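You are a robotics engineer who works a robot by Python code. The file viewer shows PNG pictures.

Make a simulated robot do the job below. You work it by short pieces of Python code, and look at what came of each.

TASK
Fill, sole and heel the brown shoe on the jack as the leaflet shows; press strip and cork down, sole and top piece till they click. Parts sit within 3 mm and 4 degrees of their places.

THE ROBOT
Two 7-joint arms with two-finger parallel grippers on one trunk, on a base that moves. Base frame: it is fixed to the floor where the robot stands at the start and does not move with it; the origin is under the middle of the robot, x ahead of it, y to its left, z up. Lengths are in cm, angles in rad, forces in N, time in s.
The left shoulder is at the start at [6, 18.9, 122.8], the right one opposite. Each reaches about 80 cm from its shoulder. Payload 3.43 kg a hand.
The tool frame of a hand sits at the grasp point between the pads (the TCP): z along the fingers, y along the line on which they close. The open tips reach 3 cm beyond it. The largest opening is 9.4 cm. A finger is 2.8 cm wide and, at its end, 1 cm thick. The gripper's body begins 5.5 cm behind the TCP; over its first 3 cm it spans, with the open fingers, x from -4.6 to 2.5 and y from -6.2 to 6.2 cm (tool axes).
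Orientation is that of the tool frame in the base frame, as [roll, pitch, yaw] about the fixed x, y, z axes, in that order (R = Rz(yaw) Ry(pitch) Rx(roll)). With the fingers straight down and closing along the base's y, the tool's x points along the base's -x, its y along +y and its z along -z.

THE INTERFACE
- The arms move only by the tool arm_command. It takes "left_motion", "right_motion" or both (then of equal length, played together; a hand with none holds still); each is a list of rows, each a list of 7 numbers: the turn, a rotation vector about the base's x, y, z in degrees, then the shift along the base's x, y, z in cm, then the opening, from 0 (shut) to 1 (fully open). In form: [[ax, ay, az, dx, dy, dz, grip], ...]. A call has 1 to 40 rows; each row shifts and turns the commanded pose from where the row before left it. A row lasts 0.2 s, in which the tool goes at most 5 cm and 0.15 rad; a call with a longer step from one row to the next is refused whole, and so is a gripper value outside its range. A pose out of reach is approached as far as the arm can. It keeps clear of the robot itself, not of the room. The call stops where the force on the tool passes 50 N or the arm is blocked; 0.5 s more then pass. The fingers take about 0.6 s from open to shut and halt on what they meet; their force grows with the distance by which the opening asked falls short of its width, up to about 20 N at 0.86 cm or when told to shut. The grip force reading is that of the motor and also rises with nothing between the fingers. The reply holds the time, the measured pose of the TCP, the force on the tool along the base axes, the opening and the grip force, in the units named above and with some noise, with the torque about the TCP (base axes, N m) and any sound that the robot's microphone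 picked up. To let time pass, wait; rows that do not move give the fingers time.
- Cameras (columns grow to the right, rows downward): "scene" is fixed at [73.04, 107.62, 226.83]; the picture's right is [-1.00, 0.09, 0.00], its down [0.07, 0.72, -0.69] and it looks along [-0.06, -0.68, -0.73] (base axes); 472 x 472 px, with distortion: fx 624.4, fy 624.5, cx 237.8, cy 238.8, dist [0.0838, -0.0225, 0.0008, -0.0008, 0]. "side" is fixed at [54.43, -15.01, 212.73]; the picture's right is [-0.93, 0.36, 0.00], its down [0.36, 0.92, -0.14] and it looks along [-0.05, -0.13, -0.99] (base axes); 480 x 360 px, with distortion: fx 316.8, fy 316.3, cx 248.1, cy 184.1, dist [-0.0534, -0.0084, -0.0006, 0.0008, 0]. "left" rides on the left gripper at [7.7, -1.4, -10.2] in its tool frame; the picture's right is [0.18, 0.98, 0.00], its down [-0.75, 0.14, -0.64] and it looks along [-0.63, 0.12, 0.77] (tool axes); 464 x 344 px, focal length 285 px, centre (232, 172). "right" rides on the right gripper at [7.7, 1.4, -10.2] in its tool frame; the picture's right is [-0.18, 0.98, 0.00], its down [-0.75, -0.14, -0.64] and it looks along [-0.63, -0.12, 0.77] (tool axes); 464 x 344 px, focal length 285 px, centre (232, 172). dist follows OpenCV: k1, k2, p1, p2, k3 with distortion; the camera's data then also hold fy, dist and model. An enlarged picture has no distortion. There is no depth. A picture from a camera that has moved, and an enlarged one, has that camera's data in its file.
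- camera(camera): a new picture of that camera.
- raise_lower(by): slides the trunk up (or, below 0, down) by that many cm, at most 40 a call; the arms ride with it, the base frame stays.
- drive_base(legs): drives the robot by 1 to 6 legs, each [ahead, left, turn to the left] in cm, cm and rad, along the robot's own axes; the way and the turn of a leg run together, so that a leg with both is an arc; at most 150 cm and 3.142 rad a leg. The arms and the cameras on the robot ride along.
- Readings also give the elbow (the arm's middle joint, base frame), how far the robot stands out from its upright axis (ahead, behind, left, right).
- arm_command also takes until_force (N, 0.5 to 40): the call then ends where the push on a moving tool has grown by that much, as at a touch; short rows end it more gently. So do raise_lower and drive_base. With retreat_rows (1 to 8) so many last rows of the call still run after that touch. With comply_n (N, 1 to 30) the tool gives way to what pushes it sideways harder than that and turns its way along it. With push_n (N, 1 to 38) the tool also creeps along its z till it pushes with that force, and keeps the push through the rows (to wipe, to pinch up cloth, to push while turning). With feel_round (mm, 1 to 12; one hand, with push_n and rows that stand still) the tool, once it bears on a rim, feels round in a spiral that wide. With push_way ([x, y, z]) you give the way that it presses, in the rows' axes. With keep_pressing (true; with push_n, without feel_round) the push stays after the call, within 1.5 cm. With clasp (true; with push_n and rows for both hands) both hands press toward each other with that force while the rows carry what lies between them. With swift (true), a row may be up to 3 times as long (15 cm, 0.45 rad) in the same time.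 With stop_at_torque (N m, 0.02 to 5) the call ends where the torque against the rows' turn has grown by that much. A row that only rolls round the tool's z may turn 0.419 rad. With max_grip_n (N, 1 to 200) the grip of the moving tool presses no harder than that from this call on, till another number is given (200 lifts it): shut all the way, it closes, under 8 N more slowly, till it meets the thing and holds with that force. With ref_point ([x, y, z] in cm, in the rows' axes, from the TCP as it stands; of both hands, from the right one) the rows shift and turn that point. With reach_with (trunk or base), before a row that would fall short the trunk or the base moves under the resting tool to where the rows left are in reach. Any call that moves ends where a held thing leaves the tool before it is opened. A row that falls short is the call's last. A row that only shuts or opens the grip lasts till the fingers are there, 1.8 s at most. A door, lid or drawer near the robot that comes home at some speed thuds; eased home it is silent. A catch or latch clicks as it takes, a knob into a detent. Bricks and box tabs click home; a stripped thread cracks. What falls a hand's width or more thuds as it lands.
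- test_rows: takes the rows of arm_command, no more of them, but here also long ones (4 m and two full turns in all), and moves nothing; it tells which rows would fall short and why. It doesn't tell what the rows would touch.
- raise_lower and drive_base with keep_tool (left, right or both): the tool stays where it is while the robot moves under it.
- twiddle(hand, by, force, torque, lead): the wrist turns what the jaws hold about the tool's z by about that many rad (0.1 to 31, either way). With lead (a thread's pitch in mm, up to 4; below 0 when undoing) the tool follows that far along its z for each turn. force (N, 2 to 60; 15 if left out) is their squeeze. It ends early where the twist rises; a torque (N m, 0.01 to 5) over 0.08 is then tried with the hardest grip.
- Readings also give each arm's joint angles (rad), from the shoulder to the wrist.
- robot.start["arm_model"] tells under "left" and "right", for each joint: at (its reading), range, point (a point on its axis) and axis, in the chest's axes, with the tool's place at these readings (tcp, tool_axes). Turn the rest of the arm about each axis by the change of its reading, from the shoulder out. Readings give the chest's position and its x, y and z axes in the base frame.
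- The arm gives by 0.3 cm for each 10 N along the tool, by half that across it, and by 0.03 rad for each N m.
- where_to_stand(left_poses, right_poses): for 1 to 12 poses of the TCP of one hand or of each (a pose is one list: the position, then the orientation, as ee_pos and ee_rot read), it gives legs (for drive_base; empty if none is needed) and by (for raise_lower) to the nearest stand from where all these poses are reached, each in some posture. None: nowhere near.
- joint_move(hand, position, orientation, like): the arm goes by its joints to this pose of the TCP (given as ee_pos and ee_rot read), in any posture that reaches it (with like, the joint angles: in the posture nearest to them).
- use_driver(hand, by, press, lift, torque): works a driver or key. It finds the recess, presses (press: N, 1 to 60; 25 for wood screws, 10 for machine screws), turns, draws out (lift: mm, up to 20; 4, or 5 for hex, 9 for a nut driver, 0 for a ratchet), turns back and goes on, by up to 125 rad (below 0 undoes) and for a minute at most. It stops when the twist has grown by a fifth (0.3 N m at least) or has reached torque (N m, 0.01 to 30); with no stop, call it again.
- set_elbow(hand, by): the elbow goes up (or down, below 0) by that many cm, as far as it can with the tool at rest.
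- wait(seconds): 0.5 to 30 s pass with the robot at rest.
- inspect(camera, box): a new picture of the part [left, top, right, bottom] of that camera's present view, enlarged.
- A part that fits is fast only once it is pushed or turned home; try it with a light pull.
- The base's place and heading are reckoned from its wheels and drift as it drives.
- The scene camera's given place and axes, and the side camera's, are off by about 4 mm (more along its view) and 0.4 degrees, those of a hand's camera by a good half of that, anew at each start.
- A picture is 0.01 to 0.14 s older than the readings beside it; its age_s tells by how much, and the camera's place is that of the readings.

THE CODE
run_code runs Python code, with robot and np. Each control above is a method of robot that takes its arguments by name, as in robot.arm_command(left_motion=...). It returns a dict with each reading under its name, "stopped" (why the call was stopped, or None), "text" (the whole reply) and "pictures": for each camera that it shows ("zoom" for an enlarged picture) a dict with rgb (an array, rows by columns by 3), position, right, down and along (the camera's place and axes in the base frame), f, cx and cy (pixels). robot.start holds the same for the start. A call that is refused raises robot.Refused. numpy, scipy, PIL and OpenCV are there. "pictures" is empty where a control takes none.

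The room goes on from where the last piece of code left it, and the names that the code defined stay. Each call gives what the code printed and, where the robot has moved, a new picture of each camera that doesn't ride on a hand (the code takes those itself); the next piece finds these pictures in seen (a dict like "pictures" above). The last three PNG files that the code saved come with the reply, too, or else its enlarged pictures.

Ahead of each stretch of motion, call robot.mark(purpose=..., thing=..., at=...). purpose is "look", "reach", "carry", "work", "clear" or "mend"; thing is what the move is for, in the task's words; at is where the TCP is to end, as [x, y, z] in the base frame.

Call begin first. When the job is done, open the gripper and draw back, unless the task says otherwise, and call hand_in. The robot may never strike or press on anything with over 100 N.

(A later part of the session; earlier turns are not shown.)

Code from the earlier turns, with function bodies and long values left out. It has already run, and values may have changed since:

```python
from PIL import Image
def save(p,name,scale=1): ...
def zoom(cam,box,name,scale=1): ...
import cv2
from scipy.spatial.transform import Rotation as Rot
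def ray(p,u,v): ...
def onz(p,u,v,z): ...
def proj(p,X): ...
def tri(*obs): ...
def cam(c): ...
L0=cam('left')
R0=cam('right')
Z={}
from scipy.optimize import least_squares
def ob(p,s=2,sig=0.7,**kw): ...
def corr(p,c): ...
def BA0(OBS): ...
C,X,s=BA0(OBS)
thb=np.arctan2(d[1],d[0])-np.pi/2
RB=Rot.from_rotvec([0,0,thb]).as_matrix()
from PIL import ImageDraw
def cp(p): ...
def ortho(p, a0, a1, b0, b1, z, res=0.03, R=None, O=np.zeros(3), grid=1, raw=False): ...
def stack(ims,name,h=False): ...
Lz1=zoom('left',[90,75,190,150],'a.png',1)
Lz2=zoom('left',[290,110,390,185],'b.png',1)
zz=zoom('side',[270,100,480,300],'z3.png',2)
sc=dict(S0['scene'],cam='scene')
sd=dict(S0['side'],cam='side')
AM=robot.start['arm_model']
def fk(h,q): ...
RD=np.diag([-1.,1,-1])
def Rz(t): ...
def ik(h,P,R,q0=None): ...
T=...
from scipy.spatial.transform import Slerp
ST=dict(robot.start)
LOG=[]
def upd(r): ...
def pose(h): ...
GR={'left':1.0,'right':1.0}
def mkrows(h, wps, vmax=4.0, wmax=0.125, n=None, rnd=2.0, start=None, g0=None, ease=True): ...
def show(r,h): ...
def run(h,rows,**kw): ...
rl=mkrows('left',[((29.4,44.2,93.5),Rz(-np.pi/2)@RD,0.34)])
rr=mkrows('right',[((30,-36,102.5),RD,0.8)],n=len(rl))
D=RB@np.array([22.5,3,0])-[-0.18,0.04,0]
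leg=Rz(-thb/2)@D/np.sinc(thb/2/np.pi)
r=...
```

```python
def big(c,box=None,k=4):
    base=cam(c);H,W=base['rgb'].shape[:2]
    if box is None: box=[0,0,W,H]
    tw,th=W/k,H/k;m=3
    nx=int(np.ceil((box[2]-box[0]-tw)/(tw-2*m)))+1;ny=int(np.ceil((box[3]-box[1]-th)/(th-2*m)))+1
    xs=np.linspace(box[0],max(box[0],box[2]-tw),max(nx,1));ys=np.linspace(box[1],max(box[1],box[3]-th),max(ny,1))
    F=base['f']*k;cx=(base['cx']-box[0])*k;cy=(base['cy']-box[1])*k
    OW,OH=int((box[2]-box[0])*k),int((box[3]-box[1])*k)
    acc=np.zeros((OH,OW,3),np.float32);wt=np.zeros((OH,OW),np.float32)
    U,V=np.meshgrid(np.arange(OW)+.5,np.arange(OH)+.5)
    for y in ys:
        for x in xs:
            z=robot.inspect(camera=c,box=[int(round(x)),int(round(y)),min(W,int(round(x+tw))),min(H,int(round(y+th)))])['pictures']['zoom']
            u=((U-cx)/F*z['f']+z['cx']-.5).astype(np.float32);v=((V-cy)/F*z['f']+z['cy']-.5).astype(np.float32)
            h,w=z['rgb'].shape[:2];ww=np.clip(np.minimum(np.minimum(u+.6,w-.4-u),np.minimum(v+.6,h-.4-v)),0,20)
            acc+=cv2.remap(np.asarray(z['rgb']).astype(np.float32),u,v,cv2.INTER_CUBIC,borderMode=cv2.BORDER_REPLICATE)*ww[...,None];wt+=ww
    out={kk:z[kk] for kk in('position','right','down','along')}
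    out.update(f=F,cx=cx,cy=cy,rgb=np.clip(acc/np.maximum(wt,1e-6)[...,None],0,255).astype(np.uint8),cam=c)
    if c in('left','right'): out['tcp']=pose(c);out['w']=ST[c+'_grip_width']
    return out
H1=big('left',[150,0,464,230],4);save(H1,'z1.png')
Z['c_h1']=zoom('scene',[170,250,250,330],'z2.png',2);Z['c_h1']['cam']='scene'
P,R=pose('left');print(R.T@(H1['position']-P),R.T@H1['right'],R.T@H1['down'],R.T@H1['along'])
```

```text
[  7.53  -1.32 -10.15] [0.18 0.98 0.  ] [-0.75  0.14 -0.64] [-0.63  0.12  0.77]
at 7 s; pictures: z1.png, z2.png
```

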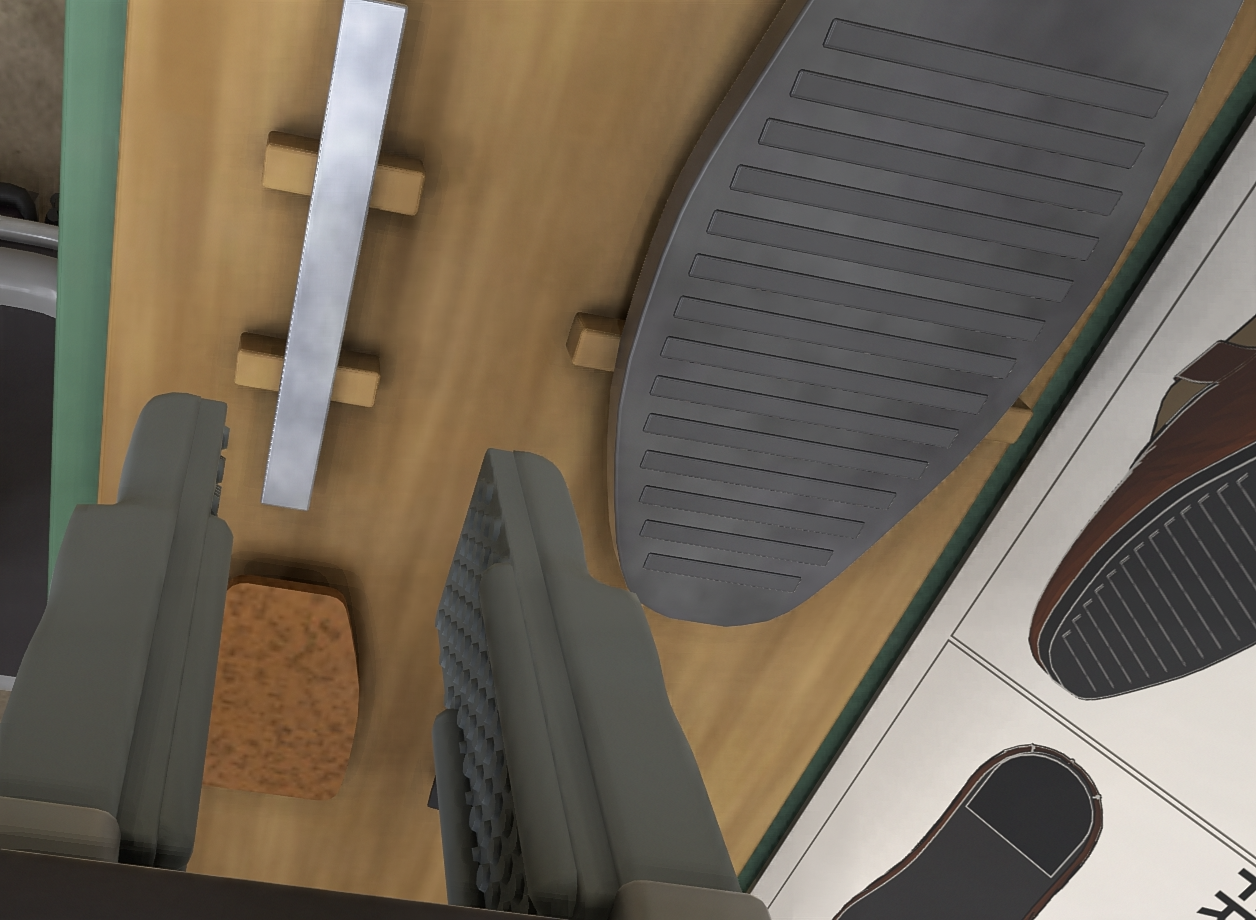

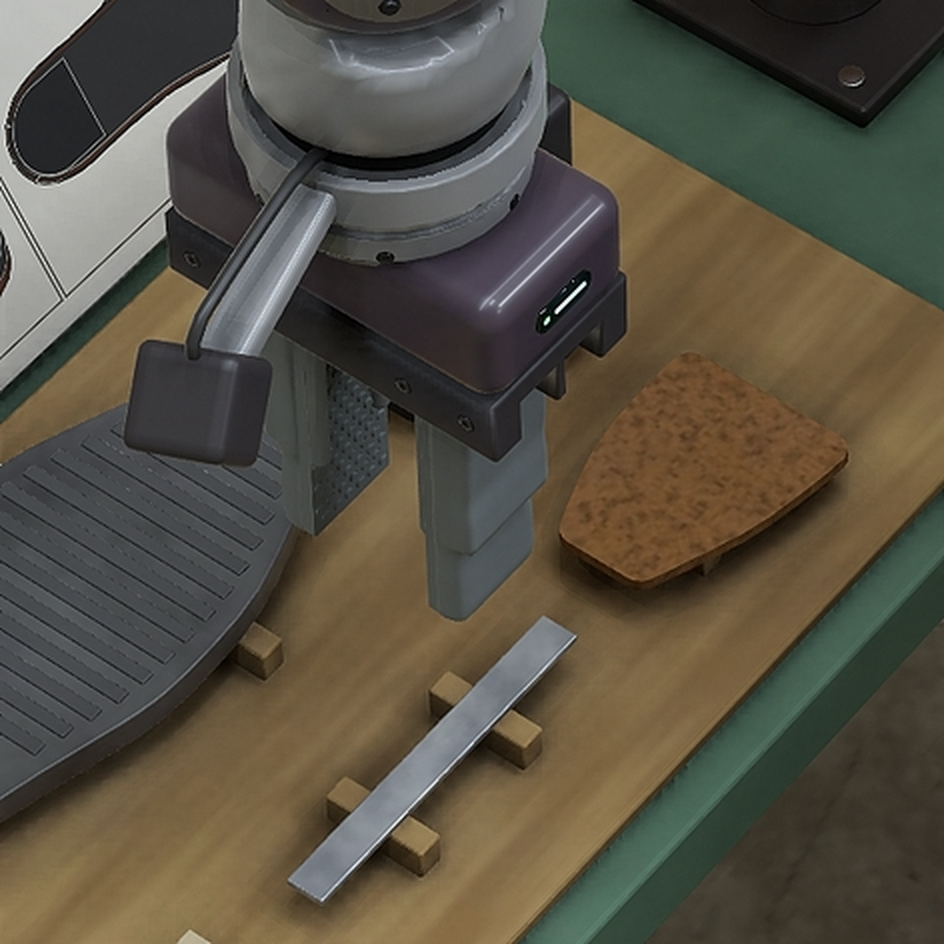

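```python
def axes(p):
    R=np.stack([p['right'],p['down'],p['along']],1);U,_,Vt=np.linalg.svd(R);return U@Vt
Ps,Rs_=np.array(robot.start['left_ee_pos']),Rot.from_euler('xyz',robot.start['left_ee_rot']).as_matrix()
np.set_printoptions(precision=4)
print(Rs_.T@(L0['position']-Ps));print(Rs_.T@axes(L0))
P,R=pose('left');print(R.T@axes(H1))
np.set_printoptions(precision=2)
MC={'left':(np.array([7.7,-1.4,-10.2]),Rs_.T@axes(L0))}
Pr,Rr=np.array(robot.start['right_ee_pos']),Rot.from_euler('xyz',robot.start['right_ee_rot']).as_matrix()
MC['right']=(np.array([7.7,1.4,-10.2]),Rr.T@axes(R0))
def intool(p,h,shift=(0,0,0)):
    q=dict(p);t,Rm=MC[h];q['position']=t-np.array(shift);q['right'],q['down'],q['along']=Rm.T;return q
for n,(pa,ua),ub,sg in [('near+',(Lz2,(964-696,82)),(487,449),1),('far+',(Lz2,(838-696,355)),(436,622),1),('near-',(Lz1,(380,102)),(227,402),-1)]:
    print(n,tri((intool(pa,'left',(0,sg*9.39/2,0)),ua[0]/1.5,ua[1]/1.5),(intool(H1,'left',(0,sg*3.23/2,0)),*ub)))
# first guess of the plan view from the hand camera
stack([ortho(H1,48,68,41,55,81.4,0.025),ortho(H1,48,68,41,55,81.9,0.025)],'z1.png',True)
stack([ortho(cp(Z['s_p3']),57,68,41,55,81.9,0.02),ortho(cp(Z['c_sole']),57,68,41,55,81.9,0.02)],'z2.png',True)
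```

```text
[  7.681   -1.4395 -10.1032]
[[ 0.1827 -0.7537 -0.6313]
 [ 0.9832  0.1418  0.1152]
 [ 0.0027 -0.6417  0.7669]]
[[ 0.1826 -0.7537 -0.6313]
 [ 0.9832  0.1411  0.1159]
 [ 0.0017 -0.6418  0.7668]]
near+ (array([1.16, 0.24, 2.98]), [0.0, 0.0])
far+ (array([-1.62,  0.27,  3.03]), [0.05, 0.05])
near- (array([1.11, 0.11, 3.14]), [0.0, 0.0])
at 7 s; pictures: z1.png, z2.png
```

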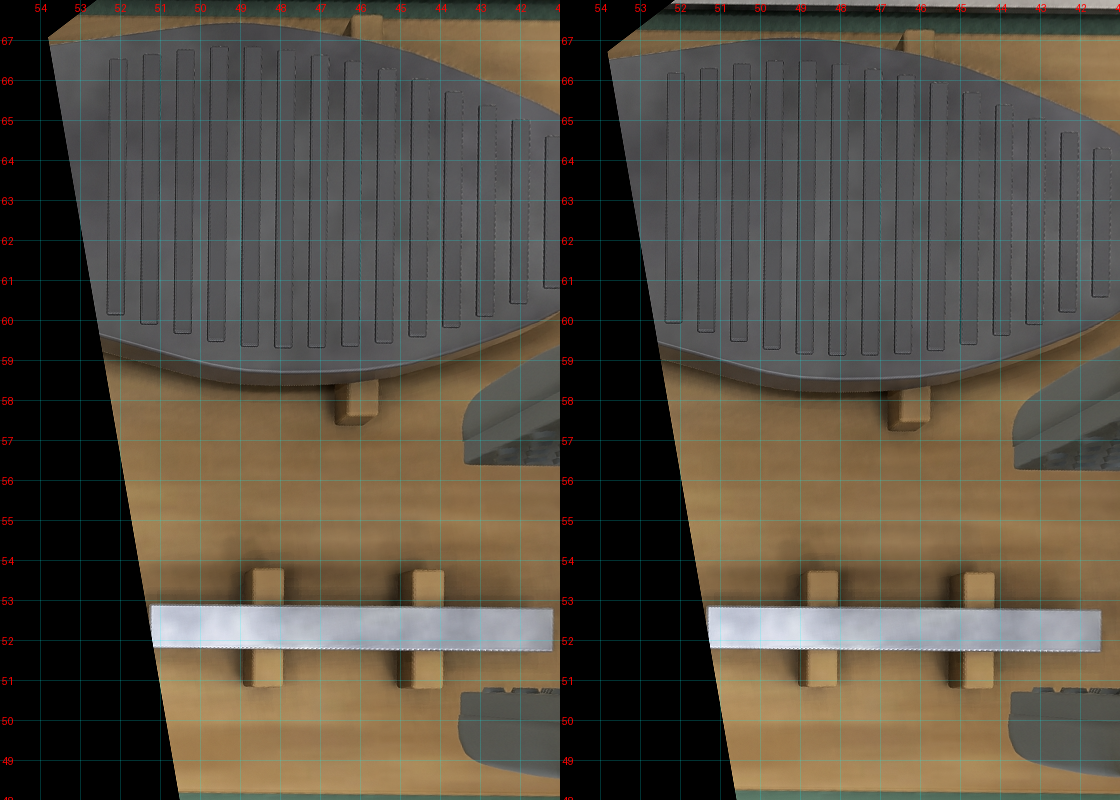

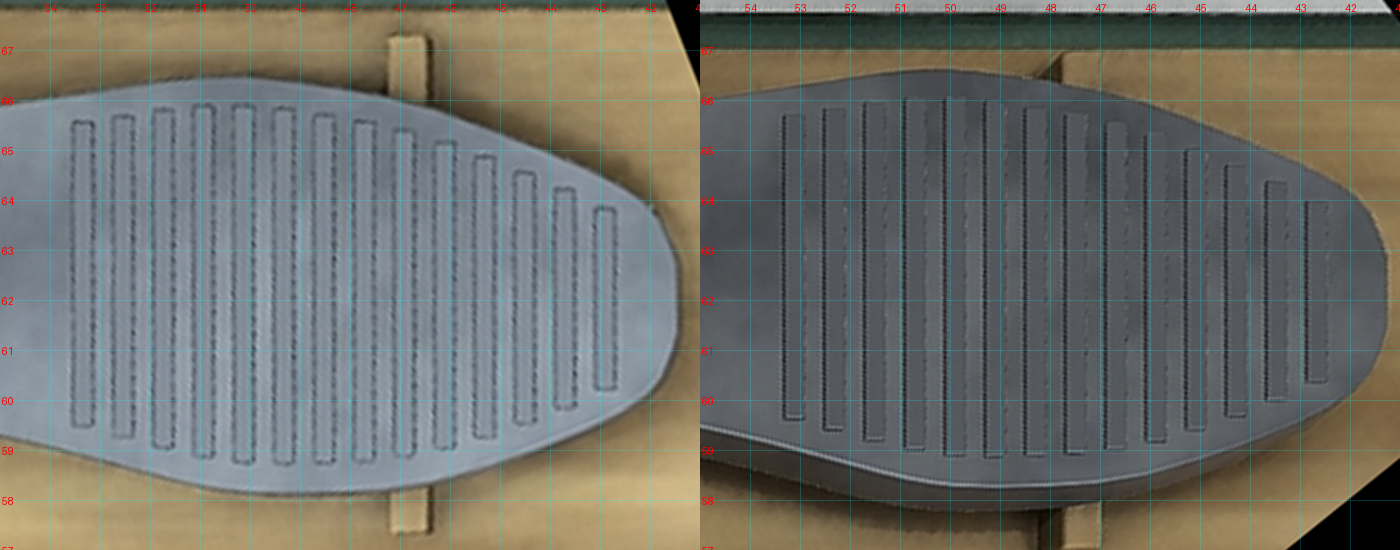

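```python
def tob(p):
    q=dict(p)
    for k in('position','right','down','along'): q[k]=RB.T@np.array(p[k])
    return q
I3=np.eye(3)
FX={k:tob(cp(v)) for k,v in Z.items()}
def tri_o(*picks):
    return tri(*[(p,*proj(p,np.array(P))[0]) for p,P in picks])
M={n:RB.T@X[n] for n in X}
for n,s_,c_ in [('t1HL',(65.60,53.56),(65.72,53.34)),('t1TL',(65.60,53.10),(65.72,52.90)),('t1HR',(59.46,53.56),(59.60,53.34)),('t1TR',(59.46,53.10),(59.60,52.90)),('t2HL',(63.86,43.12),(63.98,42.90)),('t2TL',(63.86,42.66),(63.98,42.46)),('t2HR',(60.18,43.12),(60.34,42.90)),('t2TR',(60.18,42.66),(60.34,42.46))]:
    M[n],e=tri_o((FX['s_p3'],(*s_,81.9)),(FX['c_sole'],(*c_,81.9)));print(n,M[n],e)
for n,a,b in [('shTL',52.60,42.26),('shTR',51.56,42.26),('shHL',52.60,52.24),('shHR',51.56,52.24)]: M[n]=np.array([a,b,81.39])
MC['left']=(np.array([7.94,-1.58,-10.23]),MC['left'][1])
def at_tool(p,P,R):
    q=dict(p);t,Rm=MC[p['cam']];q['position']=P+R@t;q['right'],q['down'],q['along']=(R@Rm).T;return q
NOM={'left':np.array([7.7,-1.4,-10.2]),'right':np.array([7.7,1.4,-10.2])}
def reported(p):
    h=p['cam'];R=axes(p)@MC[h][1].T;return RB.T@(np.array(p['position'])-R@NOM[h]),RB.T@R
DR={'left':[np.zeros(3),np.zeros(3)],'right':[np.zeros(3),np.zeros(3)]}
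def pnp(p,obs,sp=(2,2,2),sr=(.006,.006,.02),sig=2.0,verb=True):
    h=p['cam'];P0,R0_=reported(p);Pp=P0+DR[h][0];Rp=Rot.from_rotvec(DR[h][1]).as_matrix()@R0_
    Xs=np.array([M[k] if isinstance(k,str) else k for k,_ in obs]);U=np.array([u for _,u in obs],float)
    def mk(x): return Pp+x[:3],Rot.from_rotvec(x[3:]).as_matrix()@Rp
    def f(x): return np.r_[((proj(at_tool(p,*mk(x)),Xs)-U)/sig).ravel(),x[:3]/sp,x[3:]/sr]
    s=least_squares(f,np.zeros(6),x_scale=[1,1,1,.05,.05,.05]);P,R=mk(s.x)
    if verb:
        print('res px',(s.fun[:-6]*sig).round(1));print('tcp model',P,'minus reported',P-P0,'rot diff deg',np.degrees(Rot.from_matrix(R@R0_.T).as_rotvec()),'sd',np.sqrt(np.diag(np.linalg.inv(s.jac.T@s.jac)))*[1,1,1,57,57,57])
    return P,R
RG=Rz(-np.pi/2)@RD
def offs(R,Rt=RG): return np.degrees(Rot.from_matrix(R@Rt.T).as_rotvec())
Pm,Rm=pnp(H1,[('shTL',(307,510)),('shTR',(262,503)),('shHL',(406,7)),('t1HR',(833,19)),('t1TR',(823,45)),('t1HL',(1168,93)),('t1TL',(1154,116)),('t2HR',(648,553)),('t2TR',(643,567)),('t2HL',(802,577)),('t2TL',(796,592))])
print(offs(Rm),offs(reported(H1)[1]),reported(H1)[0],RB.T@pose('left')[0])
def fingers(P,R,w):
    return [[P+R@np.array([x,s*y,z]) for x,y,z in [(1.4,w/2,1),(1.4,w/2,3),(-1.4,w/2,3),(-1.4,w/2,1)]] for s in(1,-1)]
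def overlay(p,lines,name=None,scale=1,crop=None,col=(255,0,0)):
    I=Image.fromarray(np.asarray(p['rgb']).astype(np.uint8))
    if crop is None: crop=(0,0,I.width,I.height)
    I=I.crop(crop);I=I.resize((int(I.width*scale),int(I.height*scale)),Image.BICUBIC);D=ImageDraw.Draw(I)
    for L in lines: D.line([tuple(q) for q in (proj(p,np.array(L))-crop[:2])*scale-.5],fill=col)
    if name: I.save(name)
    return I
overlay(FX['c_h1'],fingers(Pm,Rm,3.23),'z1.png',5,(120,190,300,330));
```

```text
t1HL [65.56 53.49 82.19] [0.01, 0.01]
t1TL [65.57 53.04 82.17] [0.0, 0.0]
t1HR [59.44 53.5  82.2 ] [0.0, 0.0]
t1TR [59.45 53.04 82.18] [0.01, 0.01]
t2HL [63.82 43.08 82.19] [0.01, 0.01]
t2TL [63.83 42.62 82.17] [0.0, 0.0]
t2HR [60.16 43.08 82.21] [0.01, 0.01]
t2TR [60.17 42.63 82.19] [0.01, 0.01]
res px [ 0.6  0.6 -0.3  0.3  0.7  0.7  1.  -2.7 -1.6  1.8  1.9 -2.4 -1.3  2.8  1.  -1.2 -1.2  1.1  0.9 -0.8 -1.9 -0.1]
tcp model [52.26 47.53 93.33] minus reported [-0.03  0.72 -0.21] rot diff deg [0.07 0.07 0.56] sd [0.05 0.06 0.05 0.24 0.24 0.11]
[ 0.08 -0.02 -0.18] [ 0.   -0.09 -0.74] [52.29 46.81 93.54] [52.21 46.98 93.59]
at 7 s; pictures: z1.png
```

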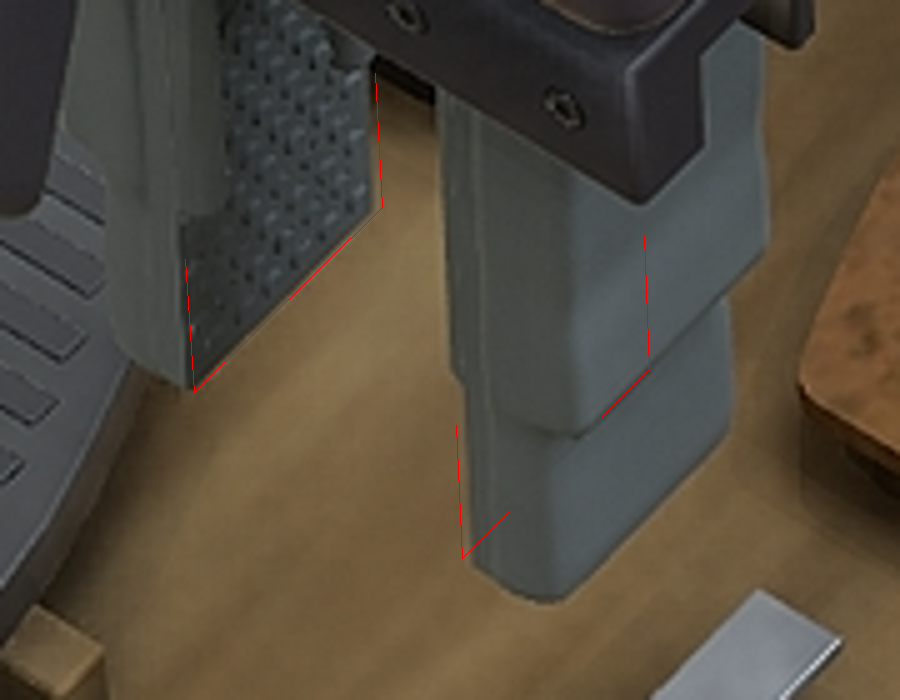

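```python
DYAW=np.radians(0.56);RO=RB@Rz(-DYAW)
DR['left']=[np.array([0.0,0.65,-0.22]),np.array([0,0,DYAW])]
CUR={'left':(Pm,Rm)}
def rows_m(h,wps,**kw):
    rows=mkrows(h,wps,start=CUR[h],**kw)
    return [list(map(float,np.r_[RO@r[:3],RO@r[3:6],r[6]])) for r in np.array(rows)]
def at_odo(h,P): return list(map(float,pose(h)[0]+RO@(np.array(P)-CUR[h][0])))
def mark(h,purpose,thing,P): robot.mark(purpose=purpose,thing=thing,at=at_odo(h,P))
def go(h,wps,opts={},**kw):
    rows=rows_m(h,wps,**kw);P0,R0_=pose(h);r=run(h,rows,**opts);P1,R1=pose(h)
    est=CUR[h][0]+RO.T@(P1-P0)
    if r['stopped'] is None and not any(k in opts for k in('push_n','comply_n','until_force')): CUR[h]=(np.array(wps[-1][0],float),wps[-1][1])
    else: CUR[h]=(est,RO.T@R1@R0_.T@RO@CUR[h][1])
    print('  model by readings',est,'aim',np.array(wps[-1][0]));return r
mark('left','reach','steel shank',(52.08,47.25,84.05))
go('left',[((52.08,47.25,85.3),RG,0.28)],vmax=2.5)
H2=big('left',[130,0,400,215],4);save(H2,'z1.png')
def rect(a0,a1,b0,b1,z): return [(a0,b0,z),(a1,b0,z),(a1,b1,z),(a0,b1,z),(a0,b0,z)]
overlay(at_tool(H2,*CUR['left']),[rect(51.56,52.6,42.26,52.24,81.39)]+fingers(*CUR['left'],ST['left_grip_width']),'z1.png');
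```

```text
t 8.5 stopped None left P [69.87 -0.39 85.47] bench [52.   46.67 85.47] rot [3.139, 0.0, 0.821] F [0.2, 0.4, 0.6] T [-0.02, 0.0, -0.01] w 2.67 gf 0.1
  > left joints allow a turn about the tool's z of: [0.524, -6.283]
  model by readings [52.06 47.22 85.21] aim [52.08 47.25 85.3 ]
at 9 s; pictures: scene, side, z1.png
```

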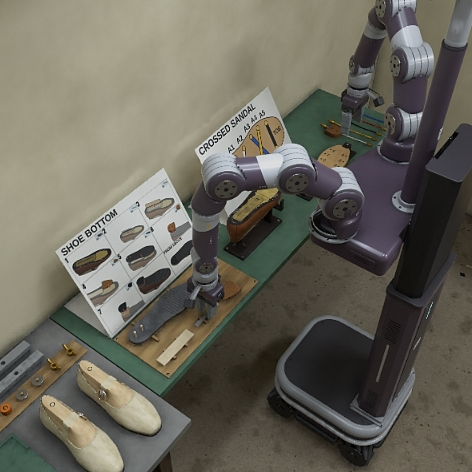

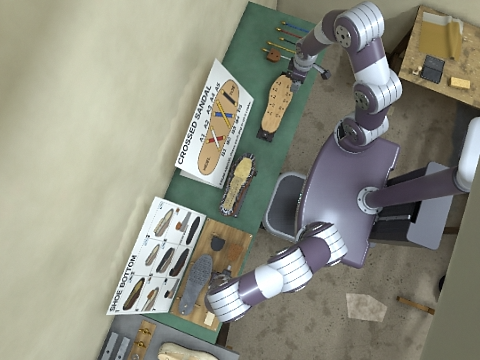

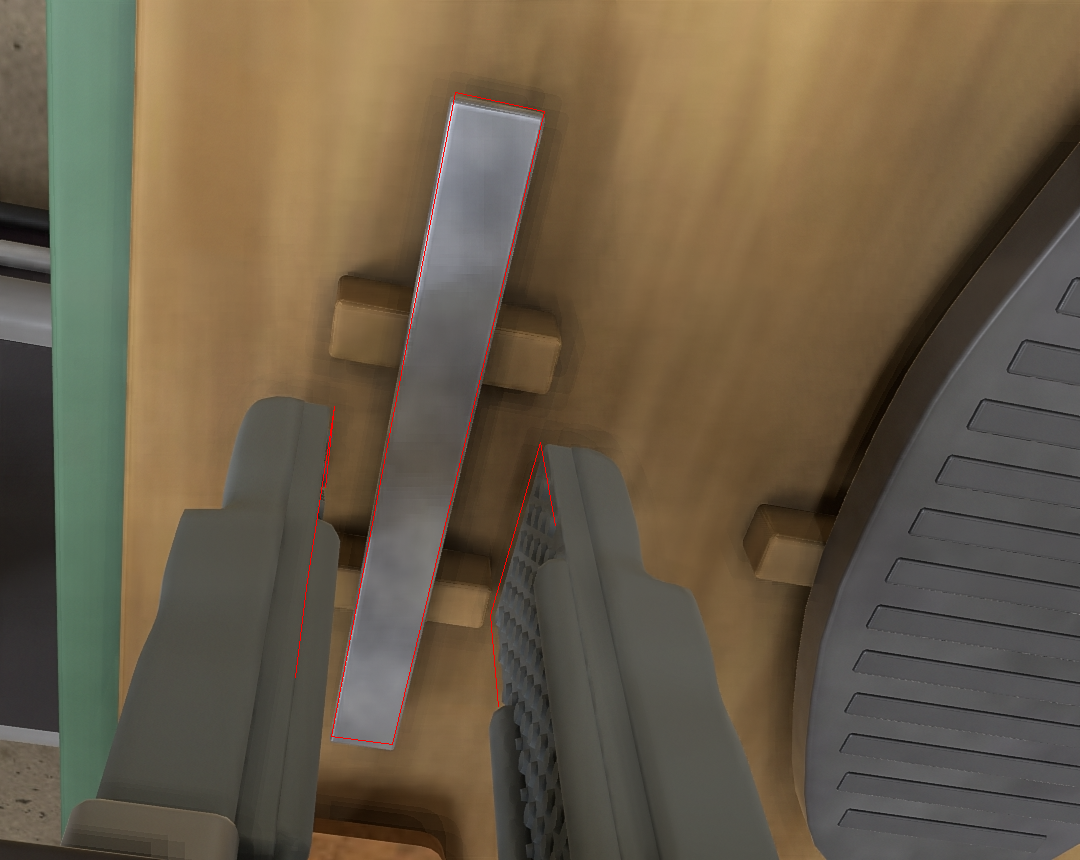

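```python
def crops(p,pts,r=30,s=6,name=None,cols=4,marks=None):
    I=Image.fromarray(np.asarray(p['rgb']).astype(np.uint8));out=[]
    for (u,v) in pts:
        u=int(round(u));v=int(round(v));c=I.crop((u-r,v-r,u+r,v+r)).resize((2*r*s,2*r*s),Image.BICUBIC);D=ImageDraw.Draw(c,'RGBA')
        for x in range((u-r+9)//10*10,u+r,10): D.line([((x-u+r)*s,0),((x-u+r)*s,2*r*s)],fill=(0,255,255,60));D.text(((x-u+r)*s+1,0),str(x),fill=(255,0,0))
        for y in range((v-r+9)//10*10,v+r,10): D.line([(0,(y-v+r)*s),(2*r*s,(y-v+r)*s)],fill=(0,255,255,60));D.text((0,(y-v+r)*s+1),str(y),fill=(255,0,0))
        out.append(c)
    W=2*r*s+4;o=Image.new('RGB',(W*min(cols,len(out)),W*((len(out)-1)//cols+1)))
    for i,c in enumerate(out): o.paste(c,(i%cols*W,i//cols*W))
    if name:o.save(name)
    return o
crops(H2,[(453,100),(543,118),(332,742),(392,748),(545,448),(333,408),(843,818),(493,620)],25,6,'z1.png')
def fx(c,box):
    z=robot.inspect(camera=c,box=box)['pictures']['zoom'];z['cam']=c;return tob(cp(z))
def fxat(c,P,half=None):
    u,v=proj(tob(cp(sc if c=='scene' else sd)),np.array(P))[0];hw,hh=(39,39) if c=='scene' else (40,30)
    return fx(c,[int(u-hw),int(v-hh),int(u+hw),int(v+hh)])
def ovat(p,P,lines,name=None,r=80,s=5):
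    u,v=proj(p,np.array(P))[0].astype(int);return overlay(p,lines,name,s,(u-r,v-r,u+r,v+r))
q=fxat('scene',(52,47,82));ovat(q,(52,47.5,82),[rect(51.56,52.6,42.26,52.24,81.39)]+fingers(*CUR['left'],2.67),'z2.png');
```

```text
at 9 s; pictures: z1.png, z2.png
```

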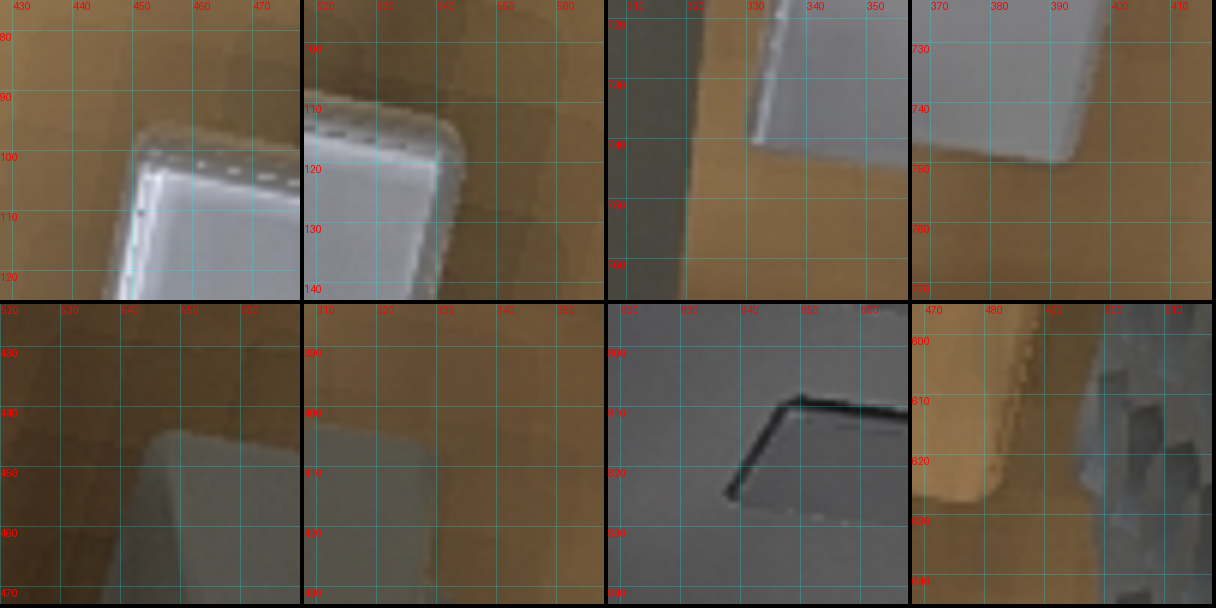

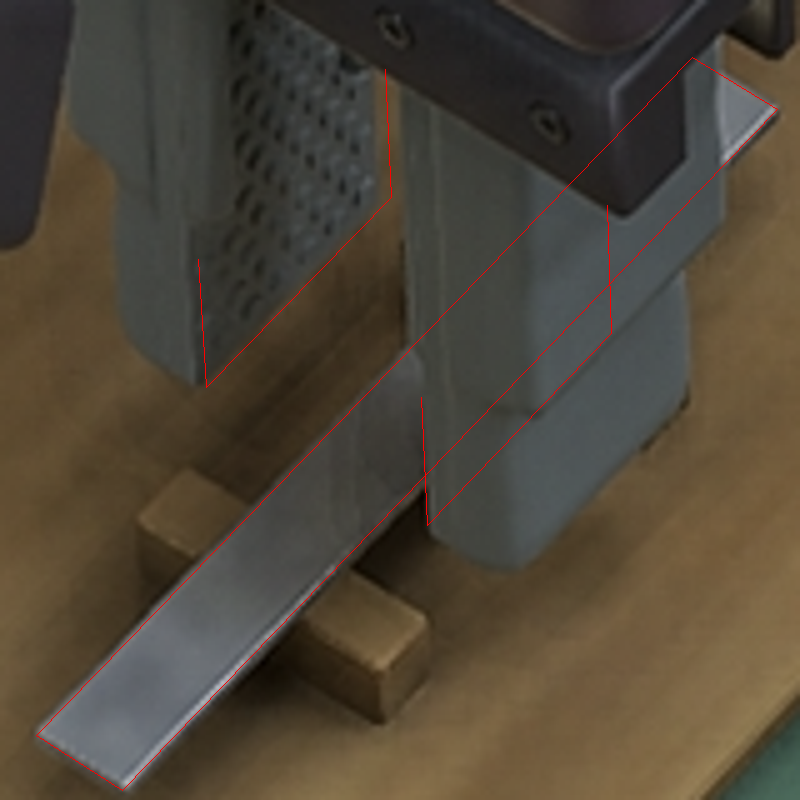

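```python
P2,R2=pnp(H2,[('shHR',(451.5,100.5)),('shHL',(543.5,118)),('shTR',(330.5,742)),('shTL',(393.5,750.5)),('t2HR',(846.5,809)),('t2TR',(838,826))],sr=(.003,.003,.01),sig=1.5)
print(offs(R2))
h1=at_tool(H1,Pm,Rm);h2=at_tool(H2,P2,R2)
print(tri((h1,262,187),(h2,329,355)),tri((h1,415,215),(h2,548,394)))
u0,v0=proj(q,np.array((52,47.5,82)))[0].astype(int)-80
print(tri((h2,329,355),(q,u0+430/5,v0+625/5)),tri((h2,333,300),(q,u0+381/5,v0+672/5)))
print(tri((h2,451.5,100.5),(q,u0+124/5,v0+786/5)))
```

```text
res px [ 1.3 -0.4 -1.   0.1  0.8  0.8 -1.2  0.4  1.4 -0.7 -1.5 -0.1]
tcp model [52.07 47.3  85.23] minus reported [ 0.03  0.68 -0.12] rot diff deg [-0.03  0.07  0.47] sd [0.01 0.01 0.03 0.17 0.14 0.08]
[ 0.09 -0.24 -0.18]
(array([50.6 , 48.78, 80.86]), [0.0, 0.0]) (array([53.54, 48.92, 81.25]), [0.02, 0.02])
(array([50.6 , 48.87, 81.08]), [0.01, 0.01]) (array([50.54, 49.67, 81.27]), [0.01, 0.01])
(array([51.53, 52.26, 81.51]), [0.01, 0.01])
at 9 s; pictures: none, as the robot has not moved
```

```python
CUR['left']=(np.array([52.07,47.30,85.25]),RG)
go('left',[((52.08,47.25,84.10),RG,0.28)],vmax=0.6,n=2)
def grip(h,g,n=1,**kw): return run(h,[[0,0,0,0,0,0,g]]*n,**kw)
grip('left',0.0,max_grip_n=6)
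H3=big('left',[130,0,400,215],4)
overlay(at_tool(H3,*CUR['left']),[rect(51.56,52.6,42.26,52.24,81.39)]+fingers(*CUR['left'],ST['left_grip_width']),'z1.png');
q=fxat('scene',(52,47,82));ovat(q,(52,47.5,82),[rect(51.56,52.6,42.26,52.24,81.39)]+fingers(*CUR['left'],ST['left_grip_width']),'z2.png');
```

```text
t 9.3 stopped None left P [69.82 -0.58 84.3 ] bench [52.09 46.49 84.3 ] rot [3.139, 0.0, 0.821] F [-0.1, -0.5, 0.0] T [0.01, 0.01, -0.02] w 2.67 gf 0.1
  > left joints allow a turn about the tool's z of: [3.316, -6.283]
  model by readings [52.16 47.13 84.08] aim [52.08 47.25 84.1 ]
t 10.6 stopped None left P [69.8  -0.56 84.32] bench [52.06 46.49 84.32] rot [-3.139, 0.003, 0.818] F [0.6, 0.9, 0.3] T [0.0, -0.03, -0.04] w 1.09 gf 3.9
  > left joints allow a turn about the tool's z of: [3.316, -6.283]
at 11 s; pictures: scene, side, z1.png, z2.png
```

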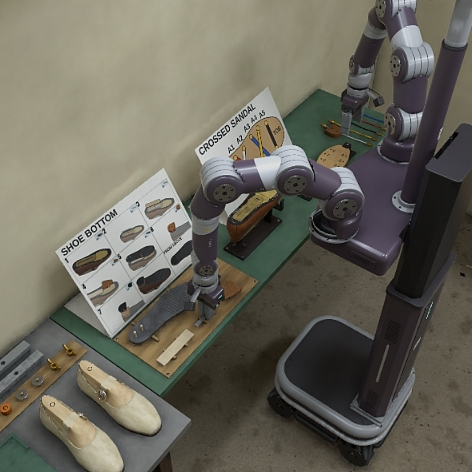

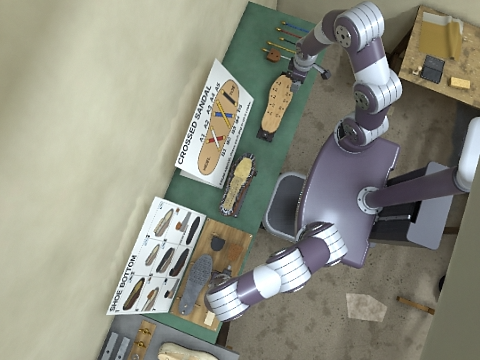

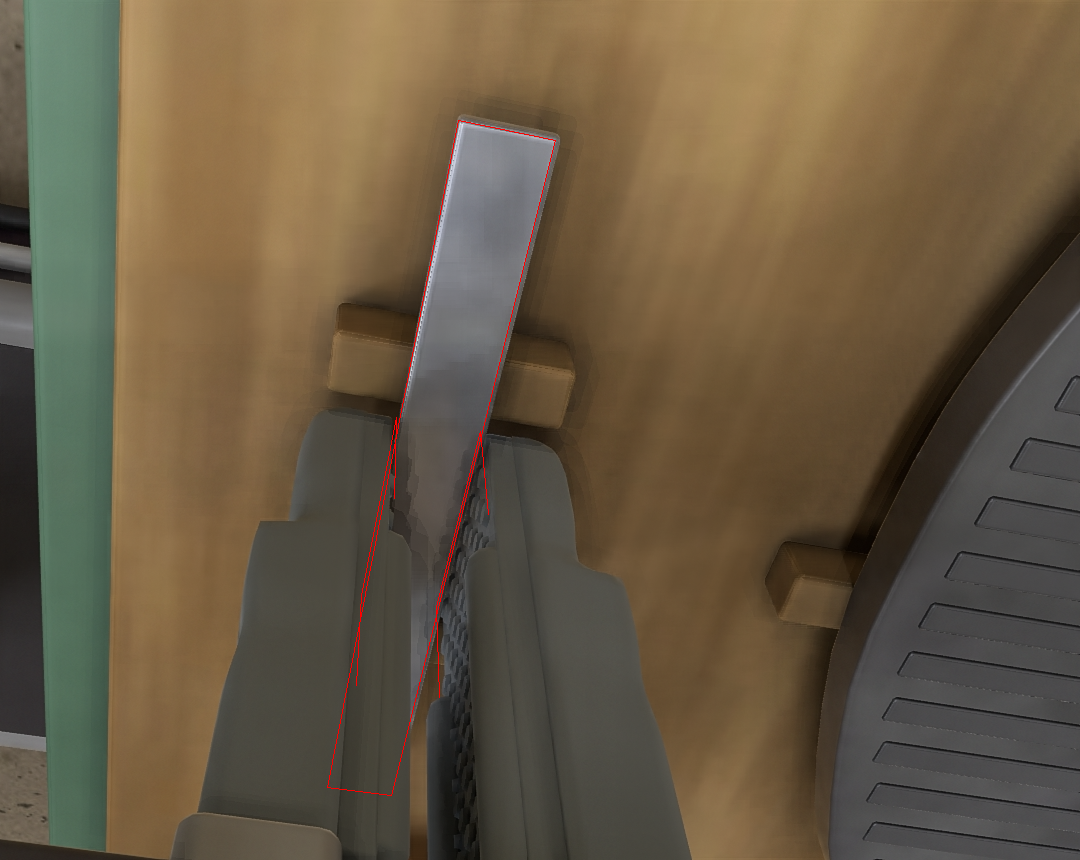

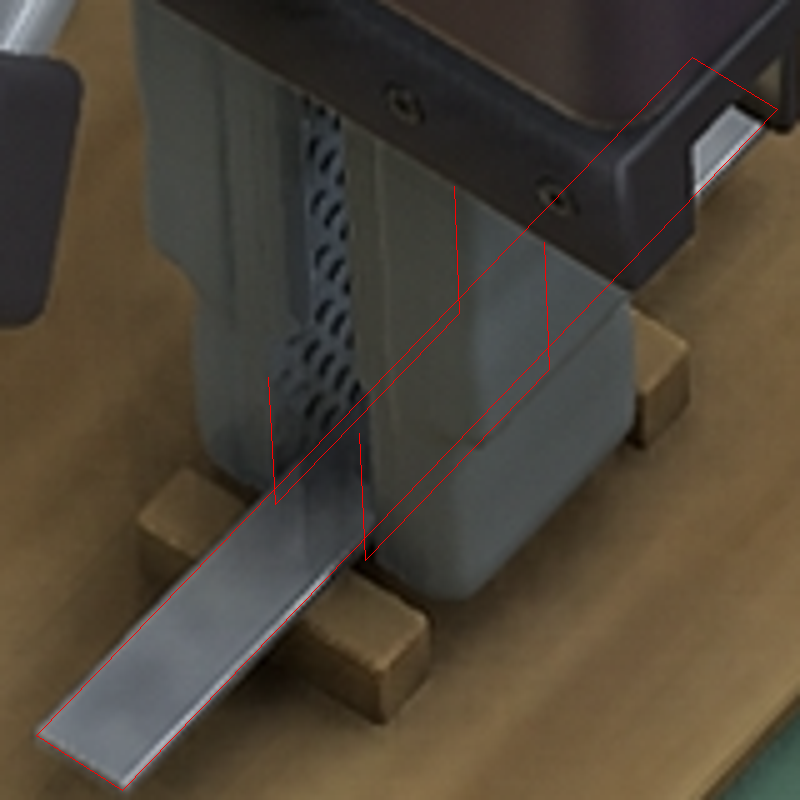

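```python
mark('left','carry','steel shank into the groove of the shoe',(60.82,15.35,97.4))
go('left',[((52.08,47.25,88.0),RG,0),((54.5,38,98.5),RG,0),((59.5,23,101),RG,0),((60.82,15.35,100.3),RG,0),((60.82,15.35,98.9),RG,0)],vmax=3.2,rnd=2)
H4=big('left',[110,0,400,215],4)
GROOVE=rect(60.22,61.42,10.27,20.42,94.33)
def held(P,R,pts): return [P+R@np.array(p) for p in pts]
SHK=[(4.99,.52,2.71),(4.99,-.52,2.71),(-4.99,-.52,2.71),(-4.99,.52,2.71),(4.99,.52,2.71)]
overlay(at_tool(H4,*CUR['left']),[GROOVE,rect(59.12,62.55,8.82,21.87,94.33),held(*CUR['left'],SHK)],'z1.png');
```

```text
t 14.8 stopped None left P [ 54.56 -29.81  99.14] bench [60.44 14.59 99.14] rot [-3.139, 0.001, 0.82] F [0.9, -0.7, -1.4] T [-0.02, 0.02, 0.0] w 1.1 gf 4.4
  > left joints allow a turn about the tool's z of: [1.571, -4.363]
  model by readings [60.76 15.43 98.92] aim [60.82 15.35 98.9 ]
at 15 s; pictures: scene, side, z1.png
```

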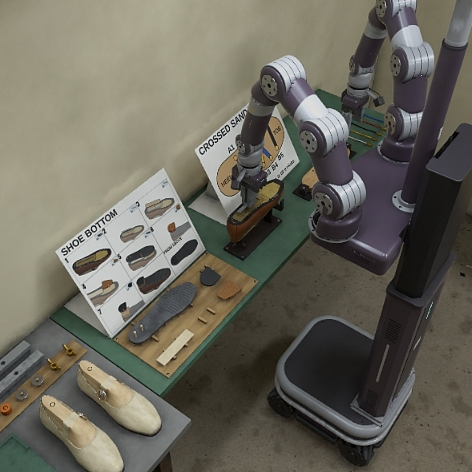

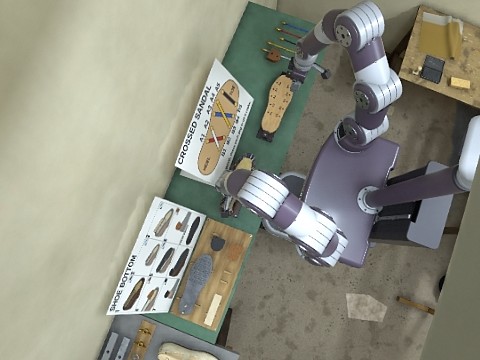

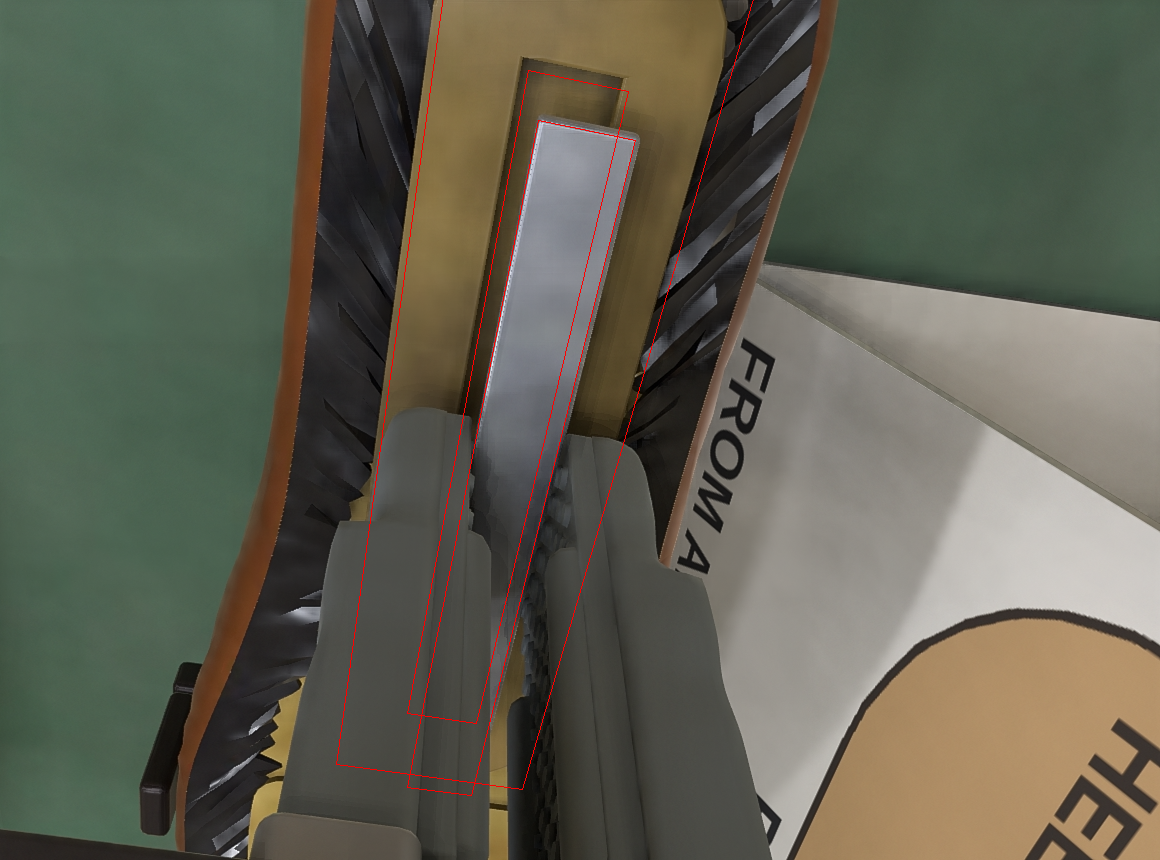

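```python
from scipy.ndimage import map_coordinates,gaussian_filter1d
def resample(poly,step):
    poly=np.array(poly,float);d=np.r_[0,np.cumsum(np.linalg.norm(np.diff(poly,axis=0),axis=1))];s=np.arange(step/2,d[-1],step)
    f=lambda s:np.stack([np.interp(s,d,poly[:,k]) for k in range(3)],1)
    T=f(s+step*.3)-f(s-step*.3);return f(s),T/np.linalg.norm(T,axis=1)[:,None]
def find_edges(p,Ps,Ts,w=0.2,tl=0.08,sm=0.015,up=(0,0,1),mode='max',feat=None):
    im=np.asarray(p['rgb']).astype(np.float32)
    if feat is not None: im=feat(im)[...,None]
    ts=np.arange(-w,w+1e-6,0.005);out=[];S=[]
    for P,T in zip(Ps,Ts):
        N=np.cross(T,up);G=P+ts[:,None,None]*N+np.linspace(-tl,tl,9)[None,:,None]*T
        uv=proj(p,G.reshape(-1,3))-.5
        pr=np.stack([map_coordinates(im[...,c],[uv[:,1],uv[:,0]],order=1,mode='nearest').reshape(len(ts),9).mean(1) for c in range(im.shape[2])],1)
        g=gaussian_filter1d(pr,sm/.005,axis=0,order=1,mode='nearest')
        if mode=='max': g=np.linalg.norm(g,axis=1)
        elif mode=='up': g=g.sum(1)
        elif mode=='down': g=-g.sum(1)
        elif mode=='dark': g=gaussian_filter1d(pr,sm/.005,axis=0,order=2,mode='nearest').sum(1)
        i=int(np.argmax(g));out.append(P+ts[i]*N);S.append(g[i])
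    return np.array(out),np.array(S)
def seg(p,A,B,step=0.3,**kw):
    Ps,Ts=resample([A,B],step);E,S=find_edges(p,Ps,Ts,**kw);return E
def linefit(E,ax):
    # ax: coordinate that is about constant; robust line against the other one
    o=1-ax;m=np.ones(len(E),bool)
    for _ in range(4):
        c=np.polyfit(E[m,o]-E[:,o].mean(),E[m,ax],1);r=E[:,ax]-np.polyval(c,E[:,o]-E[:,o].mean());m=np.abs(r)<=max(2.5*np.median(np.abs(r))*1.48,0.006)
    return 'at %.2f: %.3f slope %.2f deg rms %.3f n %d'%(E[:,o].mean(),c[1],np.degrees(c[0]),r[m].std(),m.sum())
z=94.33
for k,md in(('s_shoe','dark'),('c_shoe','max')):
    p=FX[k];print(k)
    for n,a in(('g-',60.22),('g+',61.42),('p-',59.12),('p+',62.55)): print(' ',n,linefit(seg(p,(a,10.6,z),(a,20.2,z),w=0.1,mode=md,sm=.025,tl=.15),0))
    for n,b in(('gT',10.27),('gH',20.42),('pT',8.82),('pH',21.87)): print(' ',n,linefit(seg(p,(60.35,b,z),(61.3,b,z),.1,w=0.1,mode=md,sm=.025,tl=.1),1))
h4=at_tool(H4,*CUR['left'])
stack([ortho(h4,57,65,12,22.5,94.33,0.015),ortho(FX['c_shoe'],57,65,12,22.5,94.33,0.015)],'z1.png',True)
q=fxat('scene',(60.8,15,95));ovat(q,(60.8,16.5,95),[GROOVE,held(*CUR['left'],SHK)]+fingers(*CUR['left'],1.1),'z2.png',r=110,s=4);
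```

```text
s_shoe
  g- at 15.40: 60.196 slope -0.02 deg rms 0.007 n 32
  g+ at 15.40: 61.378 slope 0.06 deg rms 0.006 n 32
  p- at 15.40: 59.060 slope -0.32 deg rms 0.010 n 31
  p+ at 15.40: 62.532 slope 0.45 deg rms 0.014 n 30
  gT at 60.80: 10.303 slope 0.61 deg rms 0.005 n 9
  gH at 60.80: 20.413 slope -0.10 deg rms 0.005 n 9
  pT at 60.80: 8.850 slope 0.95 deg rms 0.005 n 8
  pH at 60.80: 21.872 slope 2.58 deg rms 0.023 n 9
c_shoe
  g- at 15.40: 60.184 slope -0.05 deg rms 0.011 n 32
  g+ at 15.40: 61.411 slope 0.03 deg rms 0.002 n 32
  p- at 15.40: 59.107 slope 0.00 deg rms 0.002 n 32
  p+ at 15.40: 62.529 slope -0.28 deg rms 0.013 n 28
  gT at 60.80: 10.285 slope 0.00 deg rms 0.000 n 9
  gH at 60.80: 20.419 slope -0.10 deg rms 0.008 n 9
  pT at 60.80: 8.843 slope 0.48 deg rms 0.001 n 9
  pH at 60.80: 21.870 slope 0.00 deg rms 0.000 n 9
at 15 s; pictures: z1.png, z2.png
```

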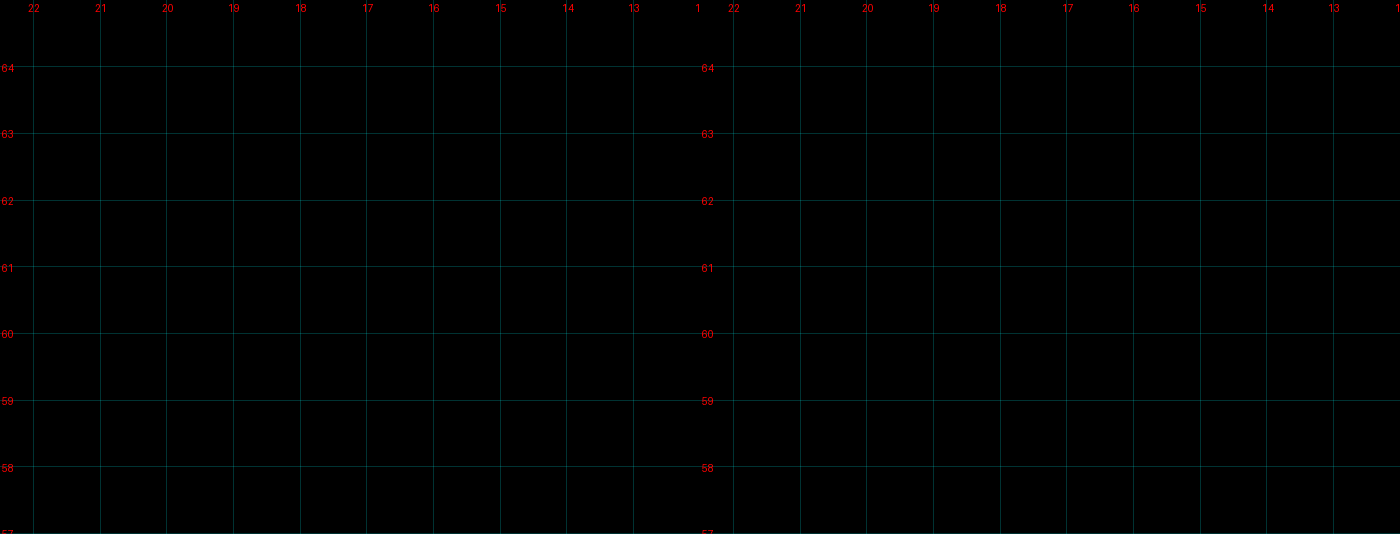

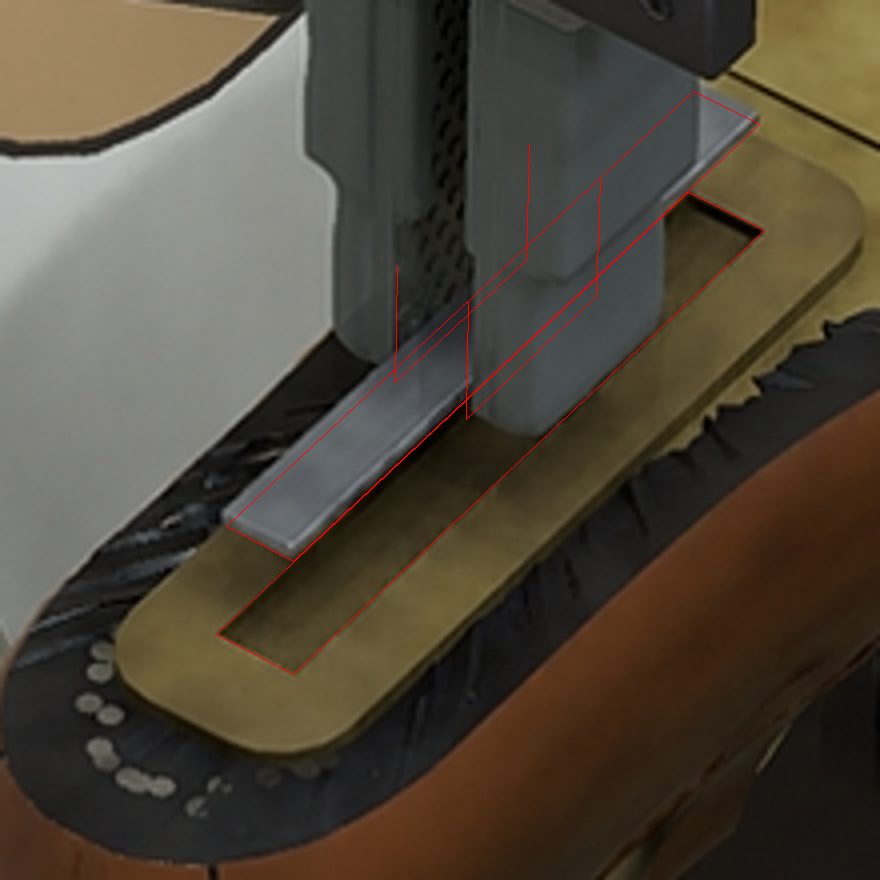

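```python
_o=ortho
def orth(p,*a,**k): return _o(p,*a,R=I3,**k)
stack([orth(h4,57,65,12,22.5,94.33,0.015),orth(FX['c_shoe'],57,65,12,22.5,94.33,0.015)],'z1.png',True)
z=94.33
print('g-',linefit(seg(h4,(60.13,16,z),(60.13,20.4,z),w=0.12),0))
print('g+',linefit(seg(h4,(61.33,20.0,z),(61.33,20.45,z),.08,w=0.12,tl=.03),0))
print('p-',linefit(seg(h4,(59.03,15.5,z),(59.03,20.4,z),w=0.12),0))
print('p+',linefit(seg(h4,(62.45,15.5,z),(62.45,20.4,z),w=0.12),0))
print('gH',linefit(seg(h4,(60.25,20.55,z),(61.2,20.55,z),.1,w=0.12),1))
zs=98.9-2.71
print('s-',linefit(seg(h4,(60.30,17,zs),(60.30,20.2,zs),w=0.1,feat=lambda im:im[...,2]-im[...,0]),0))
print('s+',linefit(seg(h4,(61.34,17,zs),(61.34,20.2,zs),w=0.1,feat=lambda im:im[...,2]-im[...,0]),0))
print('sH',linefit(seg(h4,(60.4,20.34,zs),(61.25,20.34,zs),.1,w=0.1),1))
crops(H4,[(522,58),(626,78),(540,120),(638,138)],25,6,'z2.png');
```

```text
g- at 18.25: 60.118 slope -0.14 deg rms 0.002 n 15
g+ at 20.24: 61.320 slope 3.07 deg rms 0.008 n 6
p- at 17.90: 59.028 slope -0.20 deg rms 0.001 n 16
p+ at 17.90: 62.425 slope 0.01 deg rms 0.002 n 14
gH at 60.75: 20.554 slope -0.16 deg rms 0.001 n 10
s- at 18.65: 60.280 slope -0.02 deg rms 0.001 n 11
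s+ at 18.65: 61.385 slope 0.03 deg rms 0.001 n 11
sH at 60.85: 20.364 slope 2.67 deg rms 0.025 n 9
at 15 s; pictures: z1.png, z2.png
```

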